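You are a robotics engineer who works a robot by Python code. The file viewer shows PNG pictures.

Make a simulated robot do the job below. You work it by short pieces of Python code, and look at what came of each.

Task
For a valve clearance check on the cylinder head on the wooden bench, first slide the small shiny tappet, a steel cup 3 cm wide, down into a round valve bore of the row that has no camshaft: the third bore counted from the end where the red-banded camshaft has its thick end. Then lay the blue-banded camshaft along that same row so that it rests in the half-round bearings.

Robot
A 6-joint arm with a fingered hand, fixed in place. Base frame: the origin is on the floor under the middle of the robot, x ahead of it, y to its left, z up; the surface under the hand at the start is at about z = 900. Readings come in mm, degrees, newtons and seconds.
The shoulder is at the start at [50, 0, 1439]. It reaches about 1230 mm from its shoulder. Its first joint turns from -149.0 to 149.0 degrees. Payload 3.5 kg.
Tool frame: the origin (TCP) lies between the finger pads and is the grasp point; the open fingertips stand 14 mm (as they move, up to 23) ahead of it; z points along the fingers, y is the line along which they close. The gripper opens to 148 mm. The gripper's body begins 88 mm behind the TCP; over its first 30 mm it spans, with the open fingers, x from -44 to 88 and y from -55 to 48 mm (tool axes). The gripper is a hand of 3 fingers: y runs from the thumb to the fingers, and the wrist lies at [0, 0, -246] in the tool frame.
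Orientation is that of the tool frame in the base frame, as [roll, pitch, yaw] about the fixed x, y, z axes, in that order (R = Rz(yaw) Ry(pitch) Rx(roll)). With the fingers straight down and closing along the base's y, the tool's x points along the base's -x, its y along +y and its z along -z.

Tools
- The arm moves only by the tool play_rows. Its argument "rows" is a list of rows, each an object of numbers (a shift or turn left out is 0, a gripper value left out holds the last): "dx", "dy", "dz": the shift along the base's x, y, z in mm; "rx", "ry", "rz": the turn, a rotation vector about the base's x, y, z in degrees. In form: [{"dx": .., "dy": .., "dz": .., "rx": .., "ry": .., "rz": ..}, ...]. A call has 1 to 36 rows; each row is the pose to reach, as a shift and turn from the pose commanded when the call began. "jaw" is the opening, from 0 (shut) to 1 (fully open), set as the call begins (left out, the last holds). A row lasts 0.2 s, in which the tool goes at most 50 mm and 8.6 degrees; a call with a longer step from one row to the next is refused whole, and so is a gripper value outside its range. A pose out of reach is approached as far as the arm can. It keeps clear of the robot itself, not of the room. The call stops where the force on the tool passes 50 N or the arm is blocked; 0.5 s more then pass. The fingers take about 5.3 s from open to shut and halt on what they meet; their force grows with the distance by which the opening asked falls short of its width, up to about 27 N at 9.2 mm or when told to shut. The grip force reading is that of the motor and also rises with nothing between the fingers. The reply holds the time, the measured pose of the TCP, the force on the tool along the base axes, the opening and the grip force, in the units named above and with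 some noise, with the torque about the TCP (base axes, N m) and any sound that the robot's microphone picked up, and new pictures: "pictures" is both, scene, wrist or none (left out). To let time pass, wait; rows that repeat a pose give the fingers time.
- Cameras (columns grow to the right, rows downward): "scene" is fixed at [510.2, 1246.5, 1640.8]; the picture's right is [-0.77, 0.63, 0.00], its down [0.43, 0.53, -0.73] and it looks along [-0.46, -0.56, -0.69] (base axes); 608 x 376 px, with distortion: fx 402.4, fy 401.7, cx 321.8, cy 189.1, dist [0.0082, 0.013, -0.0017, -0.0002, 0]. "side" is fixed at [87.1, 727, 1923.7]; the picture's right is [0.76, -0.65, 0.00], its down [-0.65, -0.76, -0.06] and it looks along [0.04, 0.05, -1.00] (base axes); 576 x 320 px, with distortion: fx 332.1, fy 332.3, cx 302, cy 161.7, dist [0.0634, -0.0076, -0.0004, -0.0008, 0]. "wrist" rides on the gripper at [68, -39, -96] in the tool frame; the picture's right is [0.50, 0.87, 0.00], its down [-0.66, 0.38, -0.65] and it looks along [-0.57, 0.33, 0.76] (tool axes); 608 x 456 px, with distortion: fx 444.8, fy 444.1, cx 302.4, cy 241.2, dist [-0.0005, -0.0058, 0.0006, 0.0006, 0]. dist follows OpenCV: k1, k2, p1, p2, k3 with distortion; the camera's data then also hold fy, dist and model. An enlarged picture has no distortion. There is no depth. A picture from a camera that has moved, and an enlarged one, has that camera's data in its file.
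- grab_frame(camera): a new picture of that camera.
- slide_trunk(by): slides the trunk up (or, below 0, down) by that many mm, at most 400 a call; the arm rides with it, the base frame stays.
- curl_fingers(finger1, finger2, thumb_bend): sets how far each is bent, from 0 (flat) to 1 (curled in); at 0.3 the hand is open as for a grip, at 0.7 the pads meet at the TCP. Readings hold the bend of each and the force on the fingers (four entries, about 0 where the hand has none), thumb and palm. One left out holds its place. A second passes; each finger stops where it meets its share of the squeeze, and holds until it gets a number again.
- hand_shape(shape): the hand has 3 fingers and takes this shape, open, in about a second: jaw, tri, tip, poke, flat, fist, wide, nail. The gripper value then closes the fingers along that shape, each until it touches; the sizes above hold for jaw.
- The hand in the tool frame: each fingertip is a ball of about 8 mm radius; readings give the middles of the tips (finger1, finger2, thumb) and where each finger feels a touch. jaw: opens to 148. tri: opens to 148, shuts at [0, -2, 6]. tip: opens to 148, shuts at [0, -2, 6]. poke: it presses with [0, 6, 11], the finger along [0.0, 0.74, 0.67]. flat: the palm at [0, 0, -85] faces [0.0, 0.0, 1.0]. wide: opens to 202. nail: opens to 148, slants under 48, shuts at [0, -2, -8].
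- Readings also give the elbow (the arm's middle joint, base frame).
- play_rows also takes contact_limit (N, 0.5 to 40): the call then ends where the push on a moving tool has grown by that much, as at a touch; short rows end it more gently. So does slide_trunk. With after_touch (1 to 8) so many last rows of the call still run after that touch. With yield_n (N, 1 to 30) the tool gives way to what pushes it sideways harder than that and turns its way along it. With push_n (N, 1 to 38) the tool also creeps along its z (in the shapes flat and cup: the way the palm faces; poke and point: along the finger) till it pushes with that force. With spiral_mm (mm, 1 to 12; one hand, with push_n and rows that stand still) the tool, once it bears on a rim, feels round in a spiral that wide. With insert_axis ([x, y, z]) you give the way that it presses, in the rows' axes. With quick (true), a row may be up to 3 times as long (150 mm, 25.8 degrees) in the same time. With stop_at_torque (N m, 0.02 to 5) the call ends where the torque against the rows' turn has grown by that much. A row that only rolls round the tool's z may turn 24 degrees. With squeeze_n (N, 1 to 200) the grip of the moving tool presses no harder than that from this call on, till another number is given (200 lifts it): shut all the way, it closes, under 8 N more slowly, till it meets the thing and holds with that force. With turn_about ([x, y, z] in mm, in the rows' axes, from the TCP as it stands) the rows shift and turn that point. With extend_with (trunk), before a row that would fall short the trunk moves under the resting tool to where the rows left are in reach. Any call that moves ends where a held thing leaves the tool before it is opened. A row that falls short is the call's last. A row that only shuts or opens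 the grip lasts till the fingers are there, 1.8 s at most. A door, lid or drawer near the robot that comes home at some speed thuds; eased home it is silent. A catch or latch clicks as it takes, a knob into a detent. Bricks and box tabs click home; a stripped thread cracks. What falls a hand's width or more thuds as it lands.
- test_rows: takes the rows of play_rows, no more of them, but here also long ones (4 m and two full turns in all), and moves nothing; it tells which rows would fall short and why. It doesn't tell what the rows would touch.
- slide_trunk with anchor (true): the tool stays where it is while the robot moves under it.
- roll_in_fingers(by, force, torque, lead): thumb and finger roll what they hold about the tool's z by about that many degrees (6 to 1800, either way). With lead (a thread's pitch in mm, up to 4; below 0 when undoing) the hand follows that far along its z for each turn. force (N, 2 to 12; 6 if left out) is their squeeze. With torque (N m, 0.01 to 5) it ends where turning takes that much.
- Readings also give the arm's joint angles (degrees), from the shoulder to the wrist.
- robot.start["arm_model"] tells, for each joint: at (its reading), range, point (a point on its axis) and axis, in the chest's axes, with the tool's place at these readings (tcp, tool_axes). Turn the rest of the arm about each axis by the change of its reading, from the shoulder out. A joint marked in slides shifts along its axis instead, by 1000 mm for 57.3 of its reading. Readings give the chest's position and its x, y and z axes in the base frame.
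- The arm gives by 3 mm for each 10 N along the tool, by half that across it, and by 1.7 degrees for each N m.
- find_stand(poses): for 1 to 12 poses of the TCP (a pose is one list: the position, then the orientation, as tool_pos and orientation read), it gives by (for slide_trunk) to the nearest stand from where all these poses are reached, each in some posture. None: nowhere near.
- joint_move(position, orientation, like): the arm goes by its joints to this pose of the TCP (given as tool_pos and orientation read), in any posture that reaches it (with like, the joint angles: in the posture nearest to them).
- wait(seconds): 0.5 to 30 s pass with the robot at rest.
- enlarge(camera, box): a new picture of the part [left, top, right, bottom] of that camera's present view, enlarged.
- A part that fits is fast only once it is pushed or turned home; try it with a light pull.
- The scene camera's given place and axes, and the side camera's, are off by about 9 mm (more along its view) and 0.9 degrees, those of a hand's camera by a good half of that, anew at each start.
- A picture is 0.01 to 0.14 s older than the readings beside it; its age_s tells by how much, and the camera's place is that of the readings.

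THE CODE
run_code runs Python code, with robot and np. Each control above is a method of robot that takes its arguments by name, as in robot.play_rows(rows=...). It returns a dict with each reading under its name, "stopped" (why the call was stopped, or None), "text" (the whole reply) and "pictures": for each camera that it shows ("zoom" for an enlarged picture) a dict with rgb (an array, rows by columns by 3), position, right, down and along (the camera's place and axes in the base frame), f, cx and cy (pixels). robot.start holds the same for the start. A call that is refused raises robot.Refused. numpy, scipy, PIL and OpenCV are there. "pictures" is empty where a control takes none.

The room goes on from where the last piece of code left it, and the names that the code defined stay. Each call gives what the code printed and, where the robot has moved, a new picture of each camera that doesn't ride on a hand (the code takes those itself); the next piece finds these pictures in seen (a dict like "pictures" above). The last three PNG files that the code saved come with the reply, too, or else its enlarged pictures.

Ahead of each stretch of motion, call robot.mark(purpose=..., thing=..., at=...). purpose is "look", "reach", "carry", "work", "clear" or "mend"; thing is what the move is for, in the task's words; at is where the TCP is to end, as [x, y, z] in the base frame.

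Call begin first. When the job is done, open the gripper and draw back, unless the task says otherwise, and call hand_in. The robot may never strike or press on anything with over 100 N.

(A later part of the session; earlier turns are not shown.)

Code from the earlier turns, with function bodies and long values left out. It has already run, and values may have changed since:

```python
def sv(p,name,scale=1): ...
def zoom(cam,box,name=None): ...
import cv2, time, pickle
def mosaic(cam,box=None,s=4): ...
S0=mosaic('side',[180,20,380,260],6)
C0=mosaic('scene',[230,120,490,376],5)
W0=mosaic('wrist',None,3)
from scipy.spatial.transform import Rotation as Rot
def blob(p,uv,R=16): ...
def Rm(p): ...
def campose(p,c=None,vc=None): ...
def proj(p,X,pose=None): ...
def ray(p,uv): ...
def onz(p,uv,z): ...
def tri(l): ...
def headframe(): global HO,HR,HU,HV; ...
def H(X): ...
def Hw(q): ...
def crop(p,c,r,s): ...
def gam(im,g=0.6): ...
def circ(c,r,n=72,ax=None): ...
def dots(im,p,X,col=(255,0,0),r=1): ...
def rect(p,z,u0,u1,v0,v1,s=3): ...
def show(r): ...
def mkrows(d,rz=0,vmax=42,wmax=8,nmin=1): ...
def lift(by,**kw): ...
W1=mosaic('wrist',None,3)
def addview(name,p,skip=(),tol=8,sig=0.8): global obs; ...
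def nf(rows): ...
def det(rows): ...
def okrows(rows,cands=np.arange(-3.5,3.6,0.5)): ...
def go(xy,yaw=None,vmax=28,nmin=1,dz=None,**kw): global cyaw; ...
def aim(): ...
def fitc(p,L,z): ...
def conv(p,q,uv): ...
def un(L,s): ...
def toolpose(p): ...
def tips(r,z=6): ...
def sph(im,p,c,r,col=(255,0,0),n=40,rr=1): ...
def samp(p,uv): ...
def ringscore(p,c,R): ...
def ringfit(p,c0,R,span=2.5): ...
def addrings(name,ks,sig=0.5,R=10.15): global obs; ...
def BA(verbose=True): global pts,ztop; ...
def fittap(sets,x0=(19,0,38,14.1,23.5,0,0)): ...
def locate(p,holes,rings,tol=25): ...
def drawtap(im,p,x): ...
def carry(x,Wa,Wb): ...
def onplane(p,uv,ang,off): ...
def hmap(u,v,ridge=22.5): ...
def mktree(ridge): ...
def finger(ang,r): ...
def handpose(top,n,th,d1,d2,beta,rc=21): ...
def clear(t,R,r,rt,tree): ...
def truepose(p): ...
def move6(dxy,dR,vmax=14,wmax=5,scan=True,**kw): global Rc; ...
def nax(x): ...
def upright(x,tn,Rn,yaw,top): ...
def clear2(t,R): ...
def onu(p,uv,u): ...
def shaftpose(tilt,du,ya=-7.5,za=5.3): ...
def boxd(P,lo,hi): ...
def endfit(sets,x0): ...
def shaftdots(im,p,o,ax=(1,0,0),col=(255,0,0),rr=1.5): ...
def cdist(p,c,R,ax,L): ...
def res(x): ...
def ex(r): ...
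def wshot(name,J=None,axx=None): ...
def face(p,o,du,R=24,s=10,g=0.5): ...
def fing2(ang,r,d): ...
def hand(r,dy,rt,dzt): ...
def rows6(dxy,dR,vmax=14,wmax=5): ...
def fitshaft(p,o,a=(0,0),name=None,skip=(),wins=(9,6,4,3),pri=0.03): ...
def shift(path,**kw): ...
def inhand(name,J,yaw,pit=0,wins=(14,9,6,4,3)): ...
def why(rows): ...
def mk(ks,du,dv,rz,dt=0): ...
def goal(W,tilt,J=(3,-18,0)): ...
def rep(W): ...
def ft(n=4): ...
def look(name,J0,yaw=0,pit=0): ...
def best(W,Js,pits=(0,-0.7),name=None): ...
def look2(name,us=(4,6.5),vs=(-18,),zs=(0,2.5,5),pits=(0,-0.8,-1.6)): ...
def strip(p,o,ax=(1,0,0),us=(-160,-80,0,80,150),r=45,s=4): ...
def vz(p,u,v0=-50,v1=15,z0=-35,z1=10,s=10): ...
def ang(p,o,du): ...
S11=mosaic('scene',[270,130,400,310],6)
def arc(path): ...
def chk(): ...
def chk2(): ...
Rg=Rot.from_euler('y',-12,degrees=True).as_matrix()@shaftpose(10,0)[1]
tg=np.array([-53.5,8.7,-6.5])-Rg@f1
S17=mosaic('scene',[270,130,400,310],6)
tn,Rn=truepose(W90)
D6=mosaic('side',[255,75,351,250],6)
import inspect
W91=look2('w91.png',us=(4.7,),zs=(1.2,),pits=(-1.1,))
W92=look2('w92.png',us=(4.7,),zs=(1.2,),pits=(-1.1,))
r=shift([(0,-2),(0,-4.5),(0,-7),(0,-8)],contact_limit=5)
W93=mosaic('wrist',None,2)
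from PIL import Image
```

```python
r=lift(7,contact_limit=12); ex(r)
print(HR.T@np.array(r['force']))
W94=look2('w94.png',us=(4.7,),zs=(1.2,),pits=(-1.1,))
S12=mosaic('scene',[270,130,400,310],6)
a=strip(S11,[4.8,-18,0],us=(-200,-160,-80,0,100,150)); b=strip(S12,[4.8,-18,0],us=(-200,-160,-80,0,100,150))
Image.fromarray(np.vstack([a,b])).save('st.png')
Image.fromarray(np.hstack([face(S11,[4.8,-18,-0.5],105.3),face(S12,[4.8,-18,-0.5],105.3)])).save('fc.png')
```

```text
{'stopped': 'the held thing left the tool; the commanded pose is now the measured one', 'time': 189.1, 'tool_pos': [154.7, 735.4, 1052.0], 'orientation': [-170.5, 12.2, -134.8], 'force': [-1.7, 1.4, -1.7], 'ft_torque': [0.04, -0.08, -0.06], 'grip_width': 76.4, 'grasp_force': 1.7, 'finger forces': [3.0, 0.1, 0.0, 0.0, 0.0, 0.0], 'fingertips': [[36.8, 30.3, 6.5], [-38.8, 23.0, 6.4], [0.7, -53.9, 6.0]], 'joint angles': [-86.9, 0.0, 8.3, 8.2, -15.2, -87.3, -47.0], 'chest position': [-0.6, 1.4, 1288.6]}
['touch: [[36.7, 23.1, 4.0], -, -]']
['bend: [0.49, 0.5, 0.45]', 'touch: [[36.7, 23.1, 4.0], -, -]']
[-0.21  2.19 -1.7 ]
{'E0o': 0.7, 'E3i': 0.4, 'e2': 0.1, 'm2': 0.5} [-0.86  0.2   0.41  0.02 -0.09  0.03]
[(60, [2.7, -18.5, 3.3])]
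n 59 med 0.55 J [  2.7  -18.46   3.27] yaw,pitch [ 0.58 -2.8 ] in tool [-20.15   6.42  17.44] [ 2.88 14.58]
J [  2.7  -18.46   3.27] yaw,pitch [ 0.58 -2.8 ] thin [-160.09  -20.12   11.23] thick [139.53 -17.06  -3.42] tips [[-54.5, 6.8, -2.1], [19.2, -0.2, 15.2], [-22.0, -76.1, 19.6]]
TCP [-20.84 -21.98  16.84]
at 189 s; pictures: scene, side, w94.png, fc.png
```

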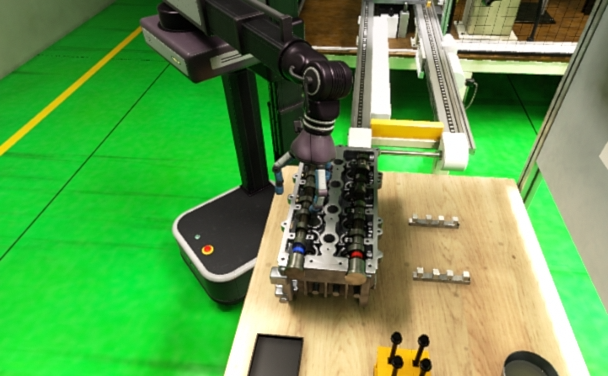

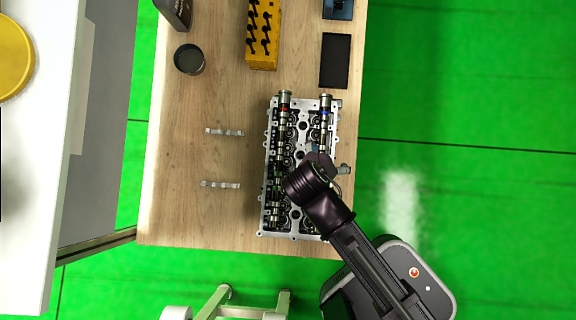

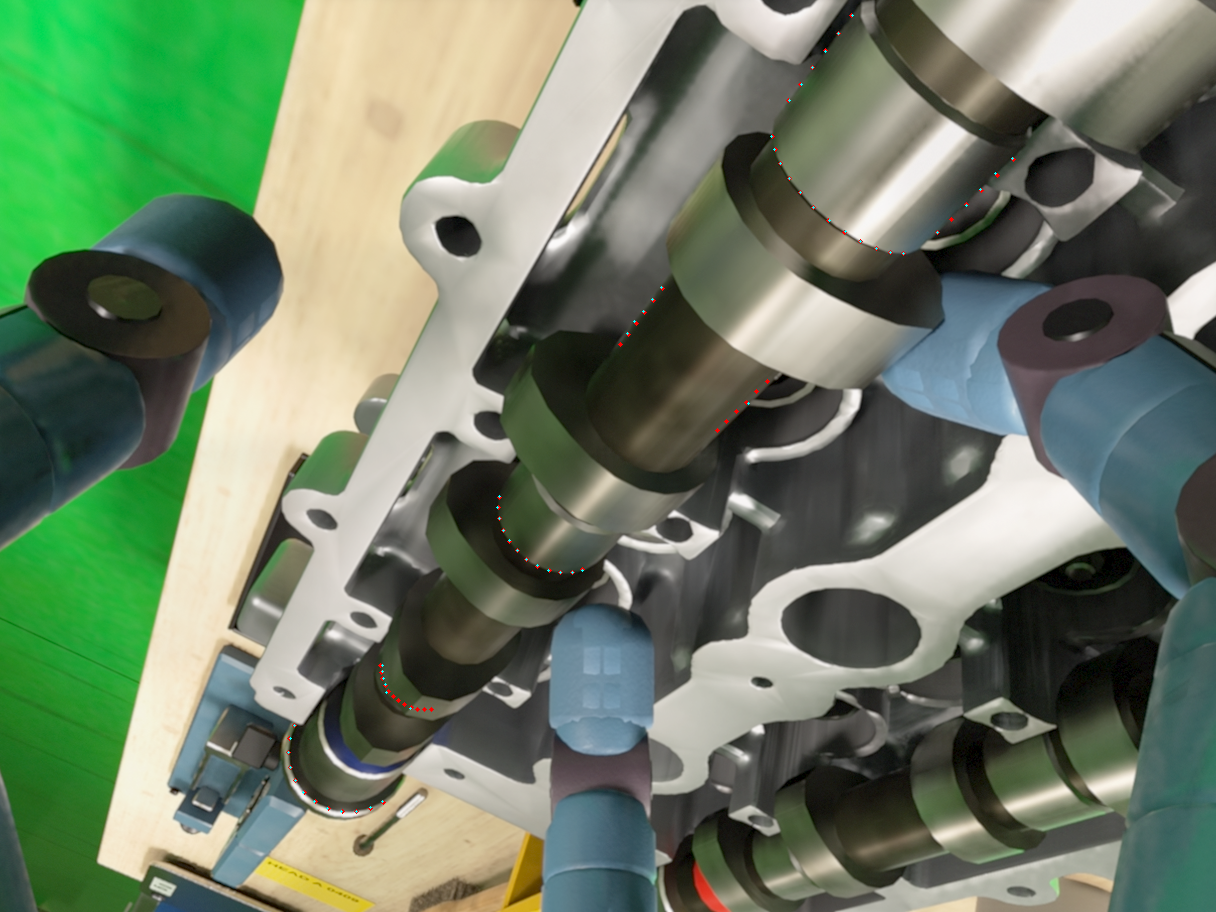

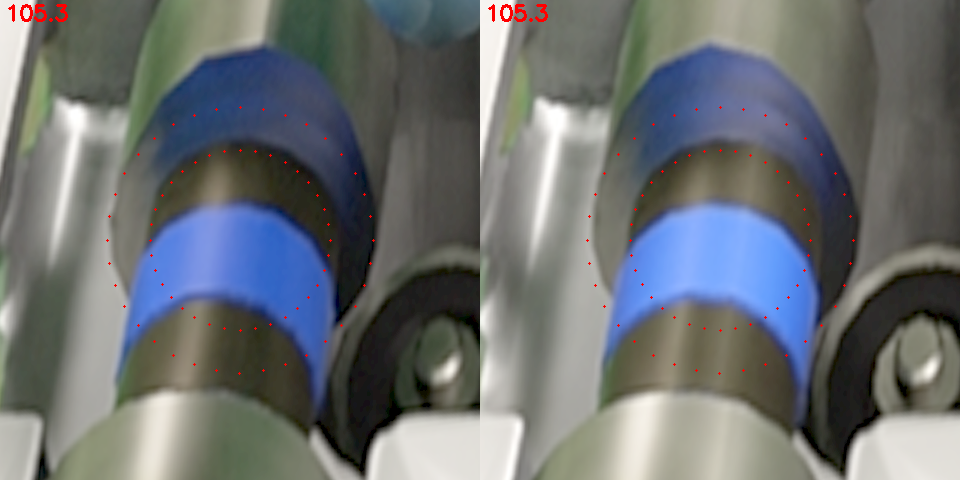

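```python
Rc=Rot.from_euler('xyz',r['orientation'],degrees=True)
r=shift([(0,-1.5),(0,-3.5),(0,-5)],contact_limit=6)
print(HR.T@np.array(r['force']))
r=lift(7,contact_limit=12); ex(r)
print(HR.T@np.array(r['force']))
W95=look2('w95.png',us=(4.7,),zs=(1.2,),pits=(-1.1,))
S13=mosaic('scene',[270,130,400,310],6)
a=strip(S11,[4.8,-18,0],us=(-200,-160,-80,0,100,150)); b=strip(S13,[4.8,-18,0],us=(-200,-160,-80,0,100,150))
f=np.hstack([face(s_,[4.8,-18,-0.5],105.3) for s_ in (S11,S12,S13)])
f=np.pad(f,((0,0),(0,a.shape[1]-f.shape[1]),(0,0)))
Image.fromarray(np.vstack([a,b,f])).save('st.png')
```

```text
ok [-2.5 -2.  -1.5 -1.  -0.5  0.   0.5  1.   1.5  2. ] dz -0.25 rows 3
{'stopped': None, 'time': 190.4, 'tool_pos': [156.6, 733.6, 1052.3], 'orientation': [-170.7, 12.2, -134.7], 'force': [-4.7, 3.5, 0.1], 'ft_torque': [0.08, 0.0, -0.12], 'grip_width': 78.4, 'grasp_force': 2.5, 'finger forces': [4.3, 1.4, 0.1, 0.0, 0.1, 0.1], 'fingertips': [[37.2, 30.8, 5.4], [-39.1, 23.5, 4.1], [0.7, -53.9, 6.0]], 'joint angles': [-86.6, 0.0, 8.2, 8.2, -15.0, -87.2, -47.3], 'chest position': [-0.9, 1.5, 1288.6]}
['touch: [[37.1, 25.2, 4.8], [-41.9, 18.6, 15.4], -]', "joints allow a turn about the tool's z of: [220.0, -120.0]"]
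['bend: [0.48, 0.5, 0.45]', 'touch: [[37.1, 25.2, 4.8], [-41.9, 18.6, 15.4], -]']
[-0.85  5.8   0.1 ]
{'stopped': 'the held thing left the tool; the commanded pose is now the measured one', 'time': 191.7, 'tool_pos': [157.2, 733.6, 1056.9], 'orientation': [-170.6, 12.3, -135.0], 'force': [-2.1, 3.2, -2.0], 'ft_torque': [0.01, 0.05, -0.12], 'grip_width': 78.8, 'grasp_force': 1.5, 'finger forces': [3.7, 0.1, 0.0, 0.1, 0.0, 0.1], 'fingertips': [[37.6, 32.6, 6.4], [-38.8, 21.6, 6.7], [0.7, -53.9, 6.0]], 'joint angles': [-86.6, 0.0, 8.2, 8.2, -15.1, -87.2, -47.0], 'chest position': [-0.3, 0.4, 1295.0]}
['touch: [[38.5, 26.0, 6.0], -, -]']
['bend: [0.48, 0.5, 0.45]', 'touch: [[38.5, 26.0, 6.0], -, -]']
[ 0.78  3.75 -2.  ]
{'E0o': 0.8, 'E1i': 0.4, 'e2': 0.7, 'm2': 0.5} [-0.47 -0.02  0.66  0.04 -0.08  0.06]
[(54, [2.9, -18.9, 4.4])]
n 55 med 0.45 J [  2.9  -18.92   4.36] yaw,pitch [ 1.   -3.29] in tool [-18.6    9.71  20.7 ] [ 3.55 15.04]
J [  2.9  -18.92   4.36] yaw,pitch [ 1.   -3.28] thin [-159.8   -21.77   13.7 ] thick [139.66 -16.52  -3.49] tips [[-54.2, 6.0, 2.5], [20.1, -4.9, 20.3], [-21.3, -79.2, 24.6]]
TCP [-19.97 -25.09  21.89]
at 192 s; pictures: scene, side, w95.png
```

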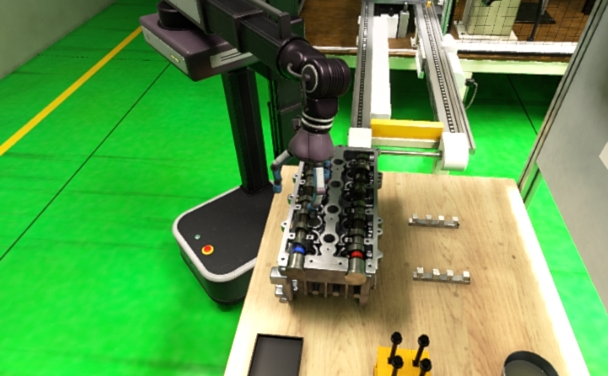

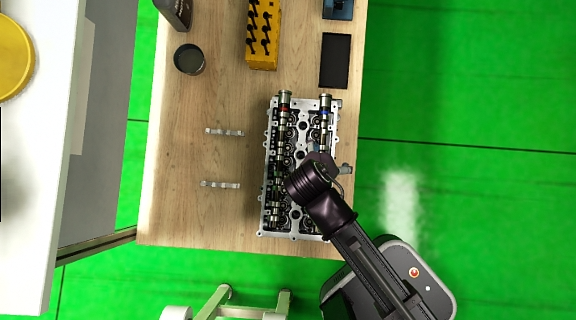

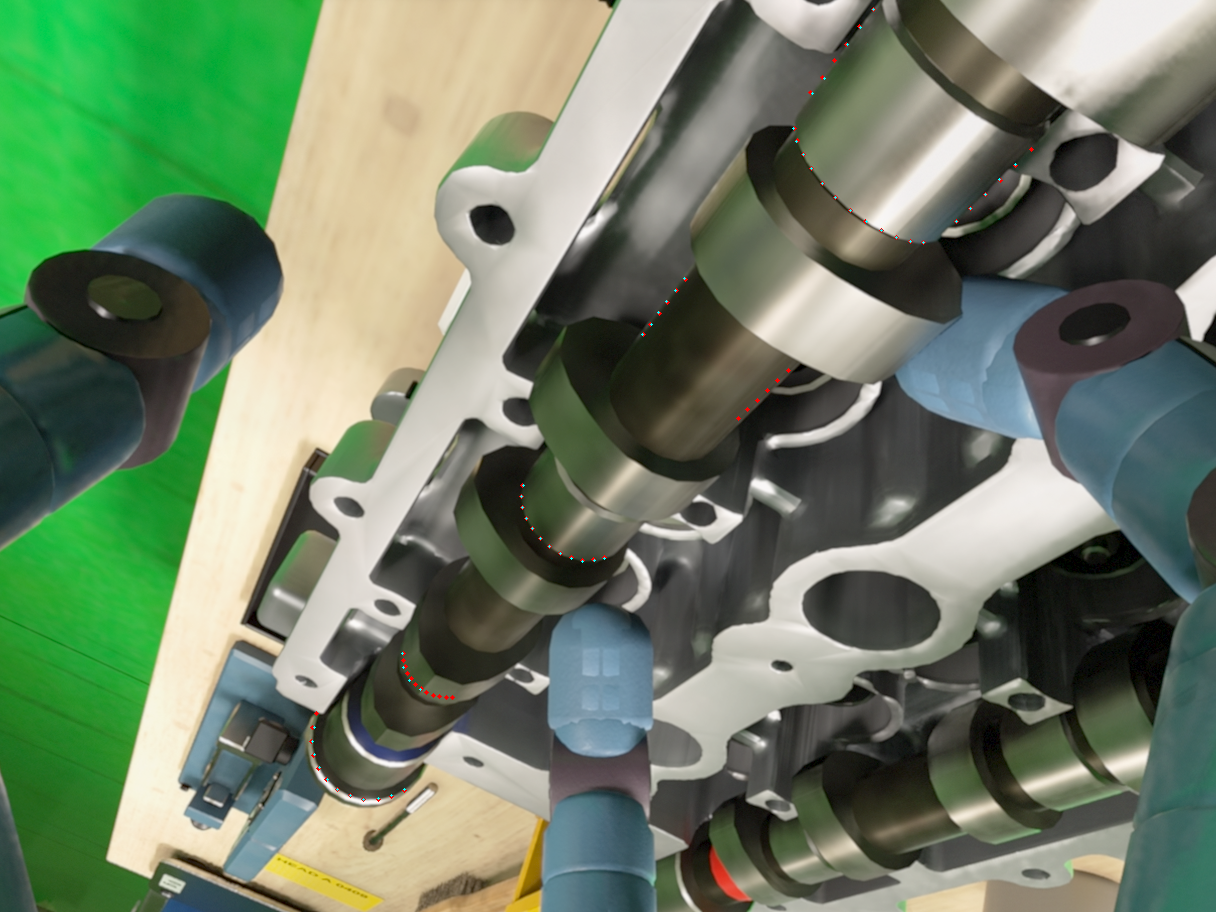

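```python
Image.fromarray(np.vstack([a,strip(S12,[4.8,-18,0],us=(-200,-160,-80,0,100,150)),b,f])).save('st2.png')
```

```text
at 192 s; pictures: none, as the robot has not moved
```

```python
import os; print(os.getcwd())
big=np.vstack([a,strip(S12,[4.8,-18,0],us=(-200,-160,-80,0,100,150)),b,f]); print(big.shape)
Image.fromarray(big).resize((big.shape[1]*2//3,big.shape[0]*2//3)).save('st3.png')
```

```text
/workdir/runs/start0
(1560, 2160, 3)
at 192 s; pictures: st3.png
```

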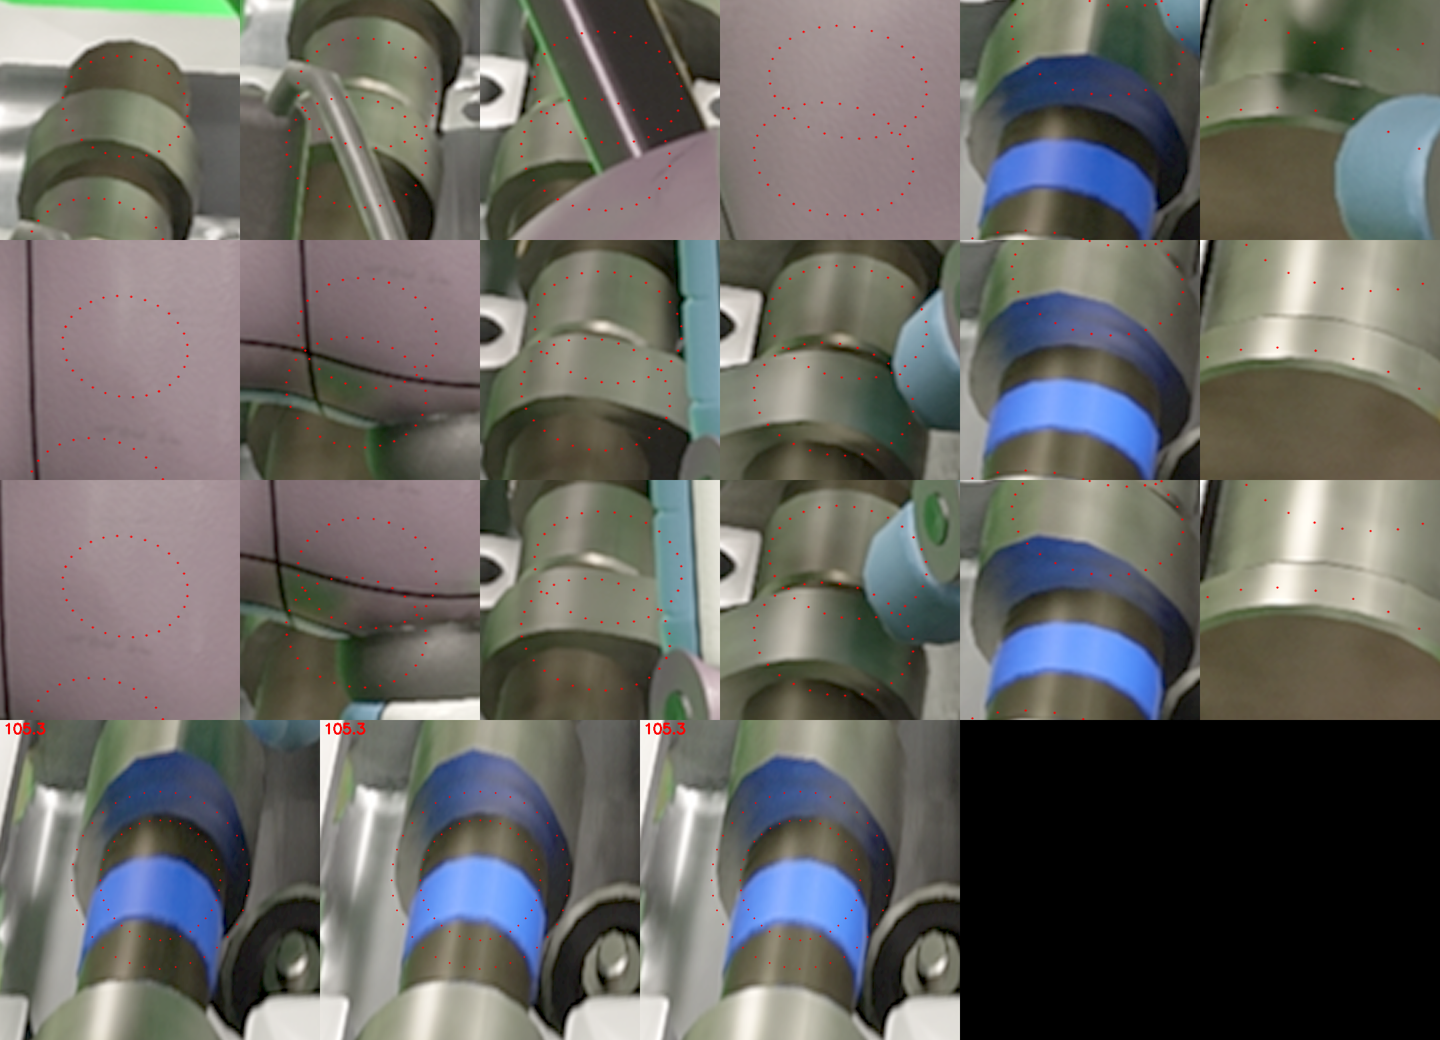

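```python
pics=[(k,v['rgb'].shape,np.round(H(np.array(v['position'])),0).tolist()) for k,v in list(globals().items()) if isinstance(v,dict) and 'rgb' in v and 'position' in v]
for p_ in pics: print(p_)
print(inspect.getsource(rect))
```

```text
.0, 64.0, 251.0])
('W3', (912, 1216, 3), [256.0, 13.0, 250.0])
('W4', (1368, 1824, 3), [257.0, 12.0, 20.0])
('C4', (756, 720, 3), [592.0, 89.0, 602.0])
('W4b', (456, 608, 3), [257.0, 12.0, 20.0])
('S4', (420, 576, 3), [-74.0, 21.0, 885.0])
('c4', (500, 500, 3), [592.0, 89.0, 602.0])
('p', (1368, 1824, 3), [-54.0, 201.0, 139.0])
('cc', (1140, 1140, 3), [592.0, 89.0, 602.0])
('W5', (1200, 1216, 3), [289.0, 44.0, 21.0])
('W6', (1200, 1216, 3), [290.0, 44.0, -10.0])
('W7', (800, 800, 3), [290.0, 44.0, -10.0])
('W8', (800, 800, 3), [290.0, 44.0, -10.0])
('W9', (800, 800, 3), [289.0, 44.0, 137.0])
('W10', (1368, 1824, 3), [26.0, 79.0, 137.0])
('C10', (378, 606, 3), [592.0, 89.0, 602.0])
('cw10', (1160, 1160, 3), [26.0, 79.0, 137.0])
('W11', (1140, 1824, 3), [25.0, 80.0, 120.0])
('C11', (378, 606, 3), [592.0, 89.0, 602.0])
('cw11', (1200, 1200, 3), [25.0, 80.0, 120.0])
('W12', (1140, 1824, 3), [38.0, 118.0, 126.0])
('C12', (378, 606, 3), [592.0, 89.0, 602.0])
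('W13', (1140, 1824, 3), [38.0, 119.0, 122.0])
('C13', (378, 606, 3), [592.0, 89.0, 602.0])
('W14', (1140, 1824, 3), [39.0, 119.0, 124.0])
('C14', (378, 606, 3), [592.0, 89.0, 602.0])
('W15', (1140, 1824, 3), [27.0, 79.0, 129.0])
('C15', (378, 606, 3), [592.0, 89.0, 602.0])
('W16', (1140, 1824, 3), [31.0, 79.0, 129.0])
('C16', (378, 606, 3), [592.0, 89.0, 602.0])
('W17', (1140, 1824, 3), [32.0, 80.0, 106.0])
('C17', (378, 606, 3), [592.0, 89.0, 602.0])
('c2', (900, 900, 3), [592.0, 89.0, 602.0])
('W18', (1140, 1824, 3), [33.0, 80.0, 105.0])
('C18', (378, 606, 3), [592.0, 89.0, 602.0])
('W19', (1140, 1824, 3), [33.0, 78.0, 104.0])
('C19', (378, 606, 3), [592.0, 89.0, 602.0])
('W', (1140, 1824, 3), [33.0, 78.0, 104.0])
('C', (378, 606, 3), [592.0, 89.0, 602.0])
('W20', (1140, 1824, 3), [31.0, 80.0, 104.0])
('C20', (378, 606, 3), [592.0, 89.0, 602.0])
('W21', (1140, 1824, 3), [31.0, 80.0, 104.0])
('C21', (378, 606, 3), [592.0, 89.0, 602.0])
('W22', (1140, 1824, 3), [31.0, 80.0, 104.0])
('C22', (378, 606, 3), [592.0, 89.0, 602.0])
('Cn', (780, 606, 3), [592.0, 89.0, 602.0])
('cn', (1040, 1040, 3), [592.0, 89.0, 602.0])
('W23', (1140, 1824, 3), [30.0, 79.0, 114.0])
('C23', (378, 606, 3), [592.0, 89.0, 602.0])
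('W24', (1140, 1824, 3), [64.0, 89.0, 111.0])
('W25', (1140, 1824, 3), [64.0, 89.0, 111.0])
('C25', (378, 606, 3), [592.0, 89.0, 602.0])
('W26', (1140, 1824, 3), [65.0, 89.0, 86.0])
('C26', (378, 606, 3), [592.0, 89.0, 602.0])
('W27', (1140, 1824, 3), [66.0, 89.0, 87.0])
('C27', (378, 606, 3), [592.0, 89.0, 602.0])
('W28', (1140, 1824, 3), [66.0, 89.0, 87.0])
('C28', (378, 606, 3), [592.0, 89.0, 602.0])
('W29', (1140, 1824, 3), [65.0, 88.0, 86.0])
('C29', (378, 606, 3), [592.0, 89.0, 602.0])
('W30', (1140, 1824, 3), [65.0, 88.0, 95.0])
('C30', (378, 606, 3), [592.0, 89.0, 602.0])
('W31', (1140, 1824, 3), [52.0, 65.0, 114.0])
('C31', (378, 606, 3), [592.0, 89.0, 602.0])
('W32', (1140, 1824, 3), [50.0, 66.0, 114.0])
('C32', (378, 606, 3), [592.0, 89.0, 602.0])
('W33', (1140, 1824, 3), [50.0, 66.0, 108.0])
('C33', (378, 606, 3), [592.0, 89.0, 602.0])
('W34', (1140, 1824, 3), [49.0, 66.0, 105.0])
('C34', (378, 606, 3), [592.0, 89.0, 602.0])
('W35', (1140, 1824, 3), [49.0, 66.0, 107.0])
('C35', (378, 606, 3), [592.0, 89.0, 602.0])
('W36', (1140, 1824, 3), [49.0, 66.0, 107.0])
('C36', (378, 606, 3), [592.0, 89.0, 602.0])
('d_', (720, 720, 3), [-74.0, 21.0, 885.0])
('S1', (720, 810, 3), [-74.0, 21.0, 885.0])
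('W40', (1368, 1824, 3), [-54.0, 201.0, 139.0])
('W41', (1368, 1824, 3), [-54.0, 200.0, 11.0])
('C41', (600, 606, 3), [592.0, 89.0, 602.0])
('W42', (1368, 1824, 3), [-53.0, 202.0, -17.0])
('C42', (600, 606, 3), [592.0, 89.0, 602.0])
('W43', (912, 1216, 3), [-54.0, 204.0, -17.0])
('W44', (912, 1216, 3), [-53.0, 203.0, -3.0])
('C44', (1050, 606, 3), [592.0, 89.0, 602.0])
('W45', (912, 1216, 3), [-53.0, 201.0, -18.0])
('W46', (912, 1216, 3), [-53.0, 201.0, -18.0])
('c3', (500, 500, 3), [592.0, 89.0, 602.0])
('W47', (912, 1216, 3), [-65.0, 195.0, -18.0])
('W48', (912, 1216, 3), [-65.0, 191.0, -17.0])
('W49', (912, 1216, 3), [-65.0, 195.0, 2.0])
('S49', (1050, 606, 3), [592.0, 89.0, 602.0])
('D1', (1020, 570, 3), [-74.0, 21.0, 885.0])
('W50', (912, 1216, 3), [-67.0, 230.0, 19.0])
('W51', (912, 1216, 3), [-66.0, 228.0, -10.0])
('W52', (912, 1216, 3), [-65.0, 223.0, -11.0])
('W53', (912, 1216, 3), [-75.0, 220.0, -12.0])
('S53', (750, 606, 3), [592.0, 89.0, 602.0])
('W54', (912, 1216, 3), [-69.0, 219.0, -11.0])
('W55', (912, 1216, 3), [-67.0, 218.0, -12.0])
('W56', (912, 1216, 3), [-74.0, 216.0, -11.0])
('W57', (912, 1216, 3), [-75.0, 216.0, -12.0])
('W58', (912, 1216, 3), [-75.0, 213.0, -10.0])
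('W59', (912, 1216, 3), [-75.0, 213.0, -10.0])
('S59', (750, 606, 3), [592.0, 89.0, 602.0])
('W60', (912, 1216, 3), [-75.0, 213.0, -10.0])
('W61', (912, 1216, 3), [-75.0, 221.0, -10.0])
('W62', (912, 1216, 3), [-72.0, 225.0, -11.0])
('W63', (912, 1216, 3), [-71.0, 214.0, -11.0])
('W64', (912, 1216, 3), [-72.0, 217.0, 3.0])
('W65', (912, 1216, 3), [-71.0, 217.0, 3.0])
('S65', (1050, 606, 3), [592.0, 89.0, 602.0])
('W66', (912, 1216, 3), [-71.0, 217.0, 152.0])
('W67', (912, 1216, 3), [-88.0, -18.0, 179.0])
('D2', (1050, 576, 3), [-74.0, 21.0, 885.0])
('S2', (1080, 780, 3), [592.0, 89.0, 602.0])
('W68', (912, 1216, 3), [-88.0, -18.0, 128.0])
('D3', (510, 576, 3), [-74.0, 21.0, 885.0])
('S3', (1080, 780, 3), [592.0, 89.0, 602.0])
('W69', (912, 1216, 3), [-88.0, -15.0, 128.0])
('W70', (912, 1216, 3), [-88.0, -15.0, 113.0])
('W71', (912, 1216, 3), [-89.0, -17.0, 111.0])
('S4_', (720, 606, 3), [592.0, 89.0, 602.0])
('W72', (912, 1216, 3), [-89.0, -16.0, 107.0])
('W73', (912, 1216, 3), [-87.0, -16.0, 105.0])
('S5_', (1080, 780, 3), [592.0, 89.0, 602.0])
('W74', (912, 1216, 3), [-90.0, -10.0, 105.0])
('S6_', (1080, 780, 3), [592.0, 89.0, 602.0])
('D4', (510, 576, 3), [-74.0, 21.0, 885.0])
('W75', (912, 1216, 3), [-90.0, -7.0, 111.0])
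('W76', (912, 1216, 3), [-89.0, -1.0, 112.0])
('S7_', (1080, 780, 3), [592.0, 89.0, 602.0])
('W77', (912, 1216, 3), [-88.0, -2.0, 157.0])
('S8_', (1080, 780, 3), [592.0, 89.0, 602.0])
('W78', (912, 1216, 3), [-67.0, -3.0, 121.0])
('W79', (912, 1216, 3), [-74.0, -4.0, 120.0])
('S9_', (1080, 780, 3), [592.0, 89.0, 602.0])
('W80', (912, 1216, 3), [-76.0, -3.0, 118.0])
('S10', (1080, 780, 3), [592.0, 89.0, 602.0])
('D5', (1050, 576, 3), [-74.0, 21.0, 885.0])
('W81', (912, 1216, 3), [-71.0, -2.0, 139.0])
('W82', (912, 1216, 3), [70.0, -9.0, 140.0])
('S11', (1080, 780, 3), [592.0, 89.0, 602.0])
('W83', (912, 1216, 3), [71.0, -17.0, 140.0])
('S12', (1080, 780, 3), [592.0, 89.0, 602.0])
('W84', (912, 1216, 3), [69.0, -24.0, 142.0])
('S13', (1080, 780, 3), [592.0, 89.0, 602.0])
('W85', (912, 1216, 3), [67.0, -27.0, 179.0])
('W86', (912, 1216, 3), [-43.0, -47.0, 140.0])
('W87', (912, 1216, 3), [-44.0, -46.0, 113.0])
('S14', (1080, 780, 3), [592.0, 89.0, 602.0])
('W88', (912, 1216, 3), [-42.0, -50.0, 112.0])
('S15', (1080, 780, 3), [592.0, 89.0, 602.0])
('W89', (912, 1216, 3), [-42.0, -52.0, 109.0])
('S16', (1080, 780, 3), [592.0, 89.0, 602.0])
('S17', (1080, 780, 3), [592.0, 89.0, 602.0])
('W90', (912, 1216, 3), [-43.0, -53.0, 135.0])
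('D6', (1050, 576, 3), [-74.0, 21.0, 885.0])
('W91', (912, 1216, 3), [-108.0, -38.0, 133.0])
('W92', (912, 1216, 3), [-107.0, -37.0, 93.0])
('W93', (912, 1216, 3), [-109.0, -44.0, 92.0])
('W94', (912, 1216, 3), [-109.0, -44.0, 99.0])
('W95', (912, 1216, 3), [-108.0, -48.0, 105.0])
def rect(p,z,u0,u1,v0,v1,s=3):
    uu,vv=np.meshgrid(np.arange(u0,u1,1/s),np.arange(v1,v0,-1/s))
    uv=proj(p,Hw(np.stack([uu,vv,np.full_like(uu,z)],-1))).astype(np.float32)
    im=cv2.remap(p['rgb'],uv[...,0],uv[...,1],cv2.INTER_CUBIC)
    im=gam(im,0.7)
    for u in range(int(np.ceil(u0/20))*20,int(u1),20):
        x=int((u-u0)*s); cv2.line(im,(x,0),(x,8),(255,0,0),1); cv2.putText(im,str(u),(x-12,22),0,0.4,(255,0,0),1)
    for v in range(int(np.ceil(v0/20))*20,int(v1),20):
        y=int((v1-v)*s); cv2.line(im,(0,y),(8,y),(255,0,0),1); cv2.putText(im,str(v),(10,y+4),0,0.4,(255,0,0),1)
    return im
at 192 s; pictures: none, as the robot has not moved
```

```python
pt=Hw([-150,-18,-15])
L=[]
for k,v in list(globals().items()):
    if isinstance(v,dict) and 'rgb' in v and 'position' in v:
        uv=proj(v,pt); h_,w_=v['rgb'].shape[:2]
        dep=(pt-np.array(v['position']))@np.array(v['along'])
        if dep>0 and 0<uv[0]<w_ and 0<uv[1]<h_: L.append((k,round(v['f']/dep,2),np.round(uv).tolist()))
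print(L)
```

```text
Traceback (most recent call last):
  File "code158", line 5, in <module>
    uv=proj(v,pt); h_,w_=v['rgb'].shape[:2]
  File "code4", line 54, in proj
    t,R=pose if pose else campose(p)
                          ~~~~~~~^^^
  File "code4", line 49, in campose
    c=corr[p['cam']] if c is None else c
           ~^^^^^^^
KeyError: 'cam'
at 192 s; pictures: none, as the robot has not moved
```

```python
L=[]
for k,v in list(globals().items()):
    if isinstance(v,dict) and 'rgb' in v and 'position' in v and 'cam' in v:
        uv=np.ravel(proj(v,pt)); h_,w_=v['rgb'].shape[:2]
        dep=(pt-np.array(v['position']))@np.array(v['along'])
        if dep>0 and 0<uv[0]<w_ and 0<uv[1]<h_: L.append((k,v['cam'],round(float(v['f']/dep),2),np.round(uv).tolist()))
print(L)
```

```text
[('S0', 'side', 2.23, [821.0, 1152.0]), ('C0', 'scene', 2.08, [422.0, 239.0]), ('W0', 'wrist', 3.71, [734.0, 757.0]), ('W1', 'wrist', 4.69, [742.0, 360.0]), ('Cn', 'scene', 2.49, [147.0, 106.0]), ('W24', 'wrist', 5.77, [102.0, 761.0]), ('W25', 'wrist', 5.77, [97.0, 756.0]), ('W26', 'wrist', 6.19, [13.0, 884.0]), ('W27', 'wrist', 6.19, [15.0, 879.0]), ('W28', 'wrist', 6.19, [14.0, 879.0]), ('W29', 'wrist', 6.24, [6.0, 873.0]), ('W30', 'wrist', 6.06, [38.0, 831.0]), ('D1', 'side', 2.23, [371.0, 792.0]), ('D2', 'side', 2.23, [329.0, 822.0]), ('S2', 'scene', 2.49, [267.0, 226.0]), ('S3', 'scene', 2.49, [267.0, 226.0]), ('S5_', 'scene', 2.49, [267.0, 226.0]), ('S6_', 'scene', 2.49, [267.0, 226.0]), ('S7_', 'scene', 2.49, [267.0, 226.0]), ('S8_', 'scene', 2.49, [267.0, 226.0]), ('S9_', 'scene', 2.49, [267.0, 226.0]), ('S10', 'scene', 2.49, [267.0, 226.0]), ('D5', 'side', 2.23, [371.0, 822.0]), ('S11', 'scene', 2.49, [267.0, 226.0]), ('S12', 'scene', 2.49, [267.0, 226.0]), ('S13', 'scene',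 2.49, [267.0, 226.0]), ('S14', 'scene', 2.49, [267.0, 226.0]), ('S15', 'scene', 2.49, [267.0, 226.0]), ('S16', 'scene', 2.49, [267.0, 226.0]), ('S17', 'scene', 2.49, [267.0, 226.0]), ('D6', 'side', 2.23, [371.0, 822.0])]
at 192 s; pictures: none, as the robot has not moved
```

```python
for k in ('W0','W1','W24'): print(k,H(np.array(globals()[k]['position'])))
ims=[rect(p_,0,-225,-60,-60,40,4) for p_ in (W0,W1,S0,C0)]
sv(np.vstack([np.hstack(ims[:2]),np.hstack(ims[2:])]),'r_a.png')
sv(gam(W1['rgb'],0.6),'r_b.png',0.75)
```

```text
W0 [-370.95   89.8   252.41]
W1 [-235.26   80.95  252.01]
W24 [ 63.71  89.12 110.91]
at 192 s; pictures: r_a.png, r_b.png
```

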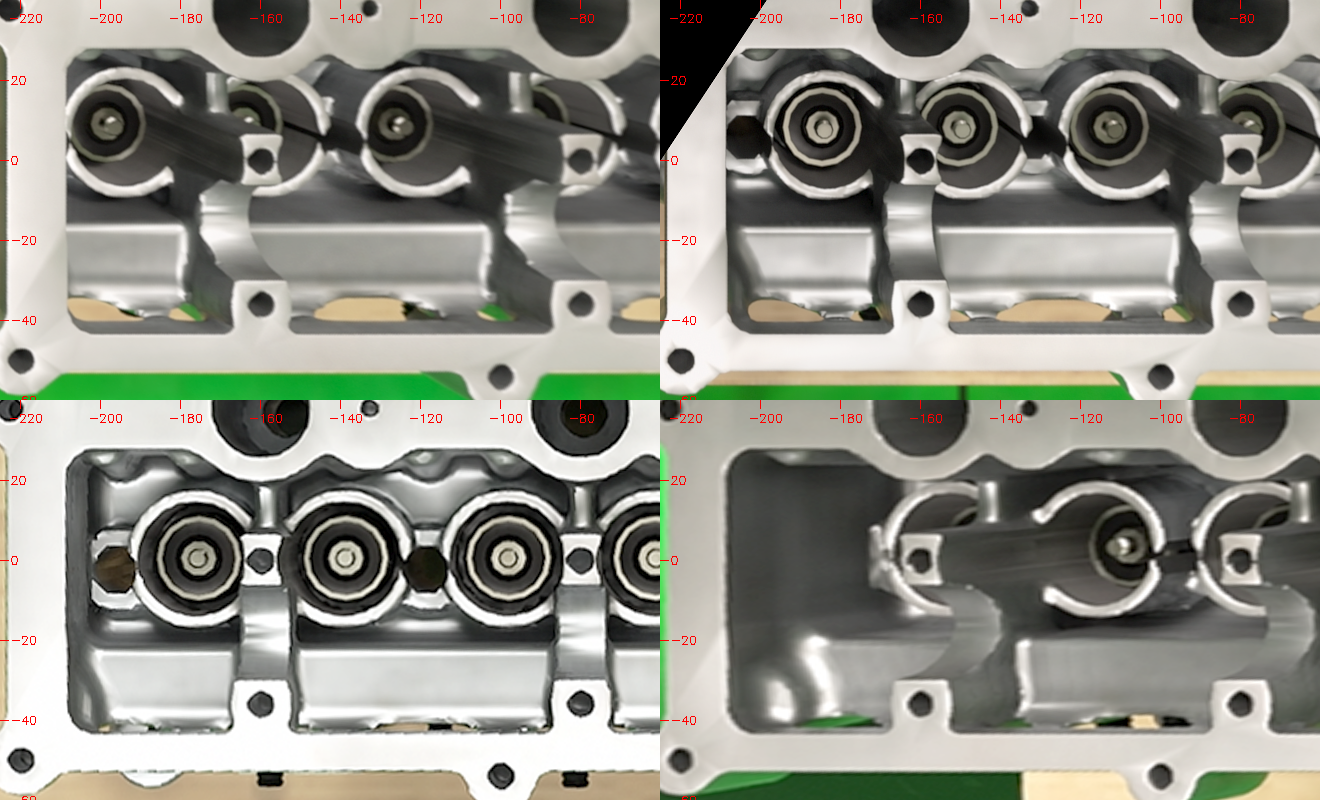

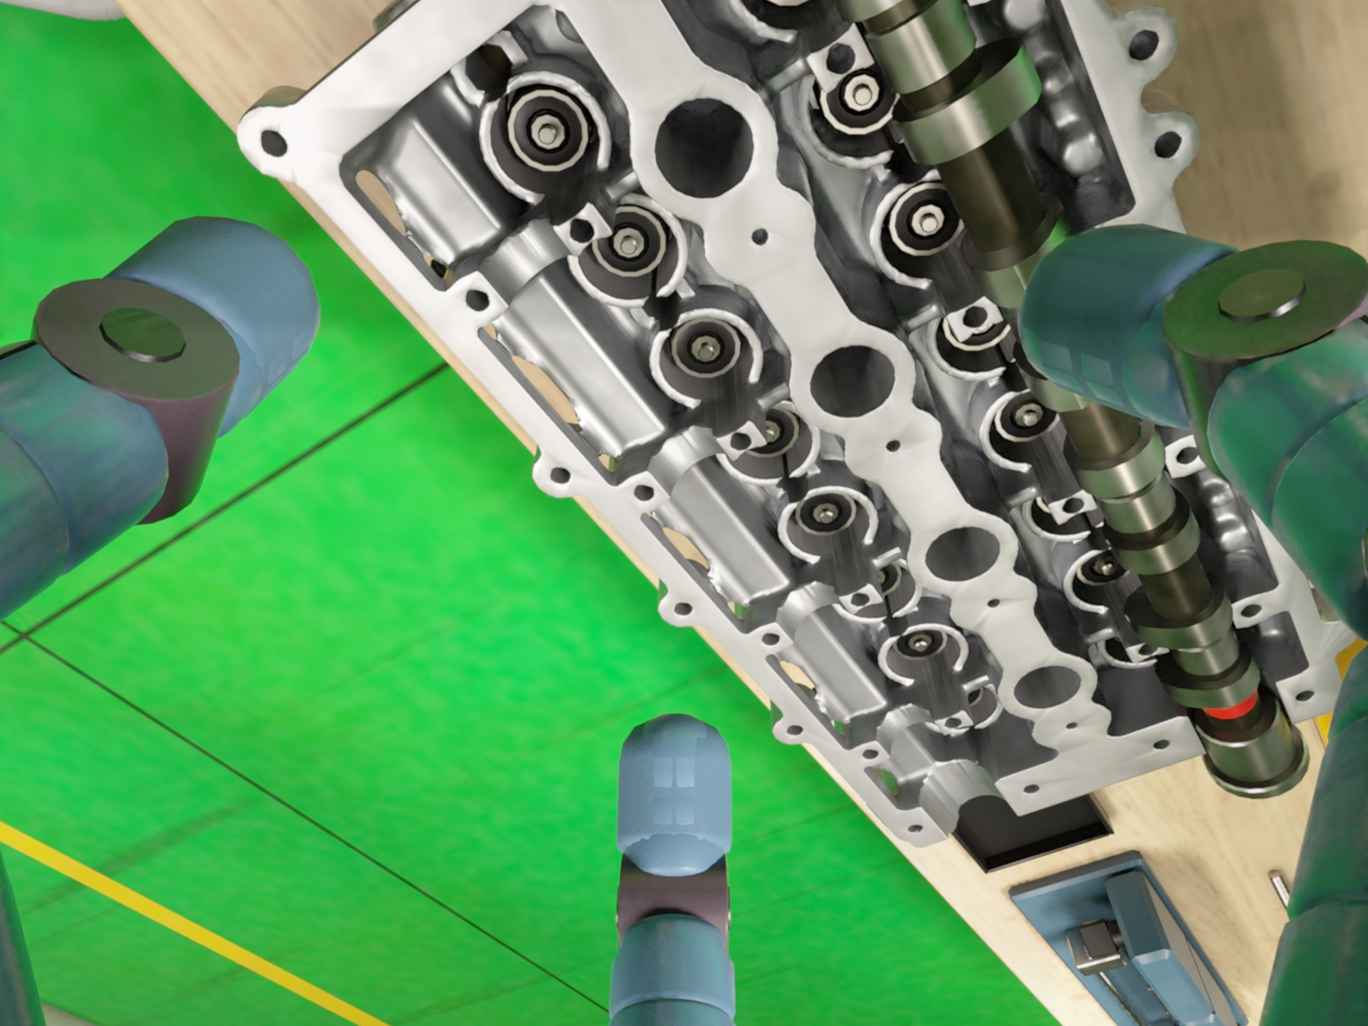

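```python
ims=[face(p_,[4.7,-18,0],-66.5,R=32,s=8,g=0.45) for p_ in (W91,W92,W94,W95)]
for im in ims:
    cv2.line(im,(256,0),(256,511),(0,255,255),1); cv2.line(im,(0,256),(511,256),(0,255,255),1)
sv(np.vstack([np.hstack(ims[:2]),np.hstack(ims[2:])]),'f_a.png')
D7=mosaic('side',[255,75,351,250],6)
sv(np.vstack([rect(p_,3,-225,170,-60,30,3.5) for p_ in (D6,D7)]),'f_b.png')
```

```text
at 192 s; pictures: f_a.png, f_b.png
```

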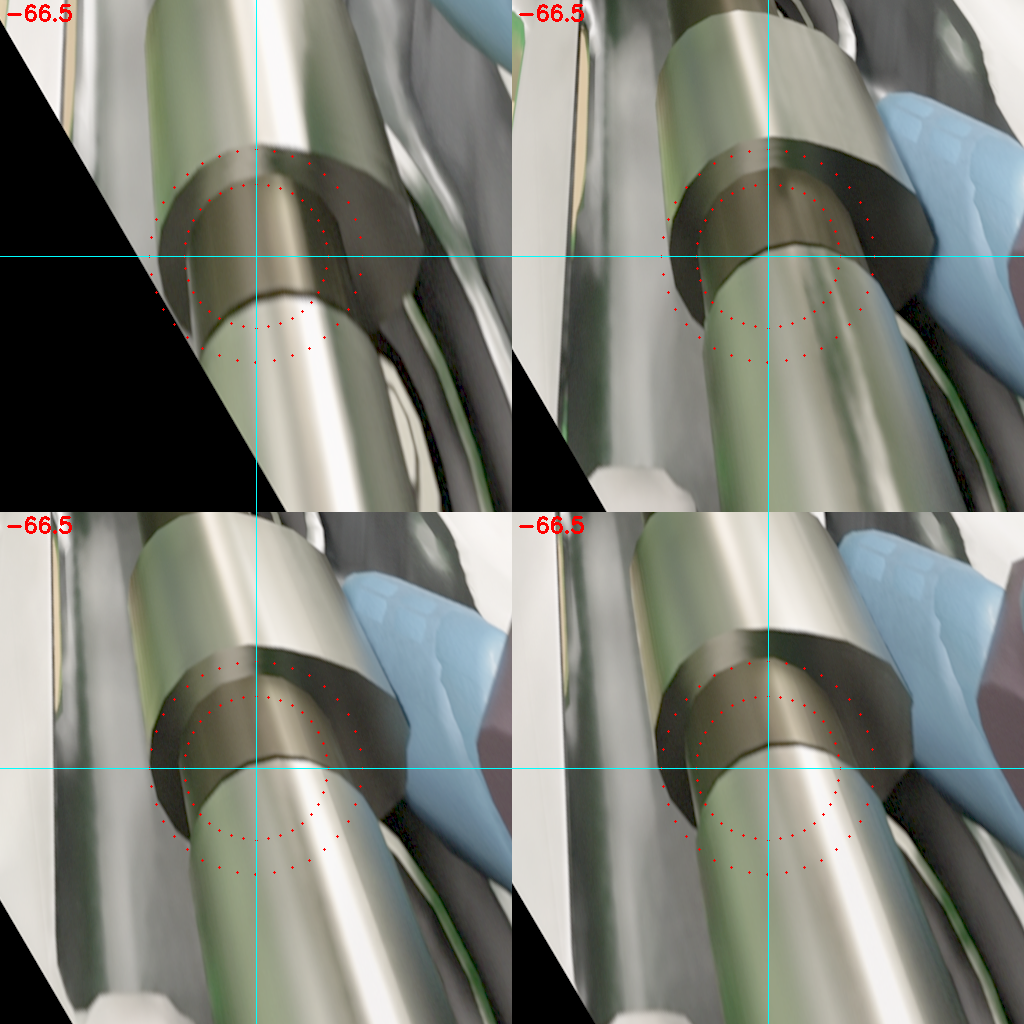

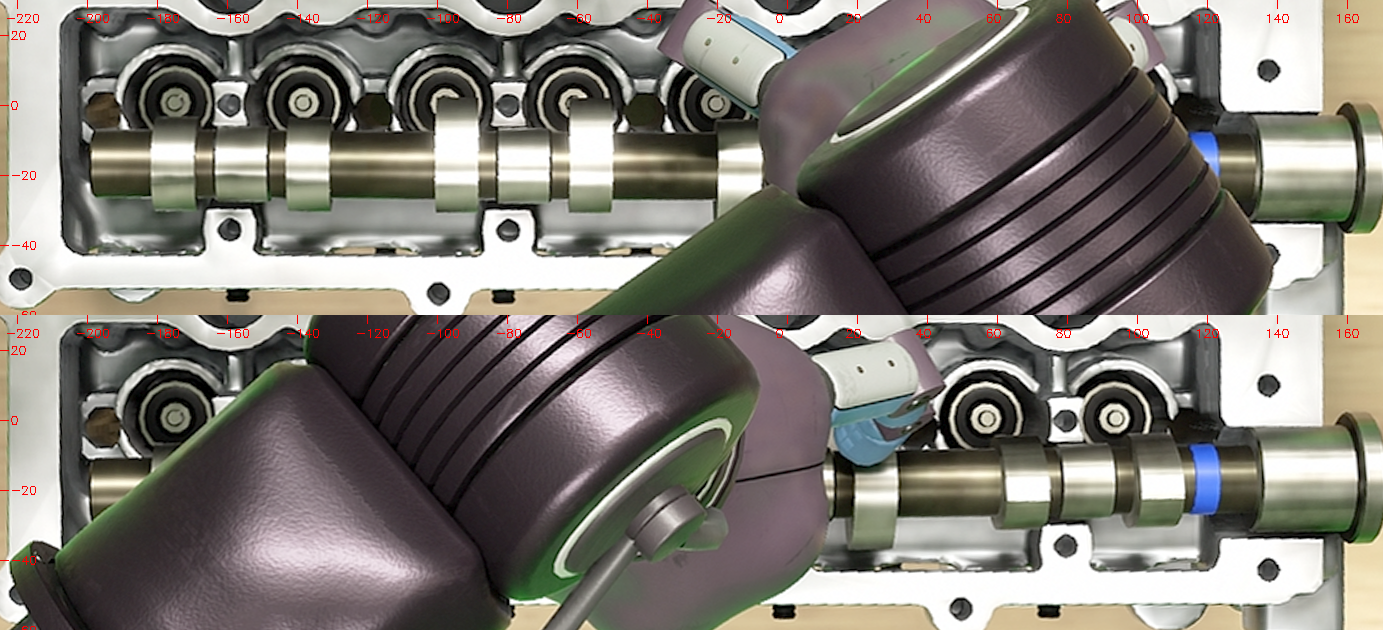

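```python
Rc=Rot.from_euler('xyz',r['orientation'],degrees=True)
r=lift(7,contact_limit=12); ex(r)
print(HR.T@np.array(r['force']))
W96=look2('w96.png',us=(4.7,),zs=(1.2,3),pits=(-1.1,-2.5))
S18=mosaic('scene',[270,130,400,310],6); D8=mosaic('side',[255,75,351,250],6)
def faces(Ws,Ss,name):
    ims=[face(p_,[4.7,-18,0],-66.5,R=30,s=8,g=0.45) for p_ in Ws]
    for im in ims:
        cv2.line(im,(240,0),(240,479),(0,255,255),1); cv2.line(im,(0,240),(479,240),(0,255,255),1)
    sv(np.vstack([np.hstack(ims),np.hstack([face(s_,[4.8,-18,-0.5],105.3) for s_ in Ss])]),name)
faces((W92,W95,W96),(S17,S13,S18),'f_c.png')
sv(np.vstack([rect(p_,3,-225,170,-60,30,3.5) for p_ in (D7,D8)]),'f_d.png')
```

```text
{'stopped': None, 'time': 192.8, 'tool_pos': [156.4, 733.6, 1064.8], 'orientation': [-170.6, 12.3, -135.0], 'force': [-2.4, 2.3, 0.2], 'ft_torque': [0.06, 0.0, -0.12], 'grip_width': 78.3, 'grasp_force': 1.2, 'finger forces': [3.0, 0.0, 0.0, 0.0, 0.0, 0.1], 'fingertips': [[38.0, 31.5, 5.9], [-38.8, 21.6, 6.7], [0.7, -53.9, 6.0]], 'joint angles': [-86.7, 0.0, 8.2, 8.2, -15.2, -87.2, -46.9], 'chest position': [0.4, 1.0, 1302.4]}
['touch: [[38.2, 24.4, 8.1], -, -]']
['bend: [0.48, 0.5, 0.45]', 'touch: [[38.2, 24.4, 8.1], -, -]']
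[-0.07  3.32  0.2 ]
{'E0o': 0.8, 'E3i': 0.8, 'e2': 0.2, 'm2': 0.2} [ 0.27  0.52 -0.64  0.02 -0.04  0.08]
[(59, [2.9, -19.0, 4.9]), (59, [2.9, -19.0, 4.9]), (58, [2.8, -19.0, 5.0]), (57, [2.9, -19.0, 4.8])]
n 58 med 0.5 J [  2.88 -19.07   4.9 ] yaw,pitch [ 1.18 -3.56] in tool [-17.5   10.02  26.86] [ 3.8  15.34]
J [  2.88 -19.07   4.9 ] yaw,pitch [ 1.17 -3.55] thin [-159.77  -22.41   15.  ] thick [139.59 -16.26  -3.59] tips [[-55.0, 5.6, 9.8], [19.8, -4.4, 27.1], [-21.6, -78.7, 31.2]]
TCP [-20.26 -24.55  28.61]
at 193 s; pictures: scene, side, w96.png, f_c.png, f_d.png
```

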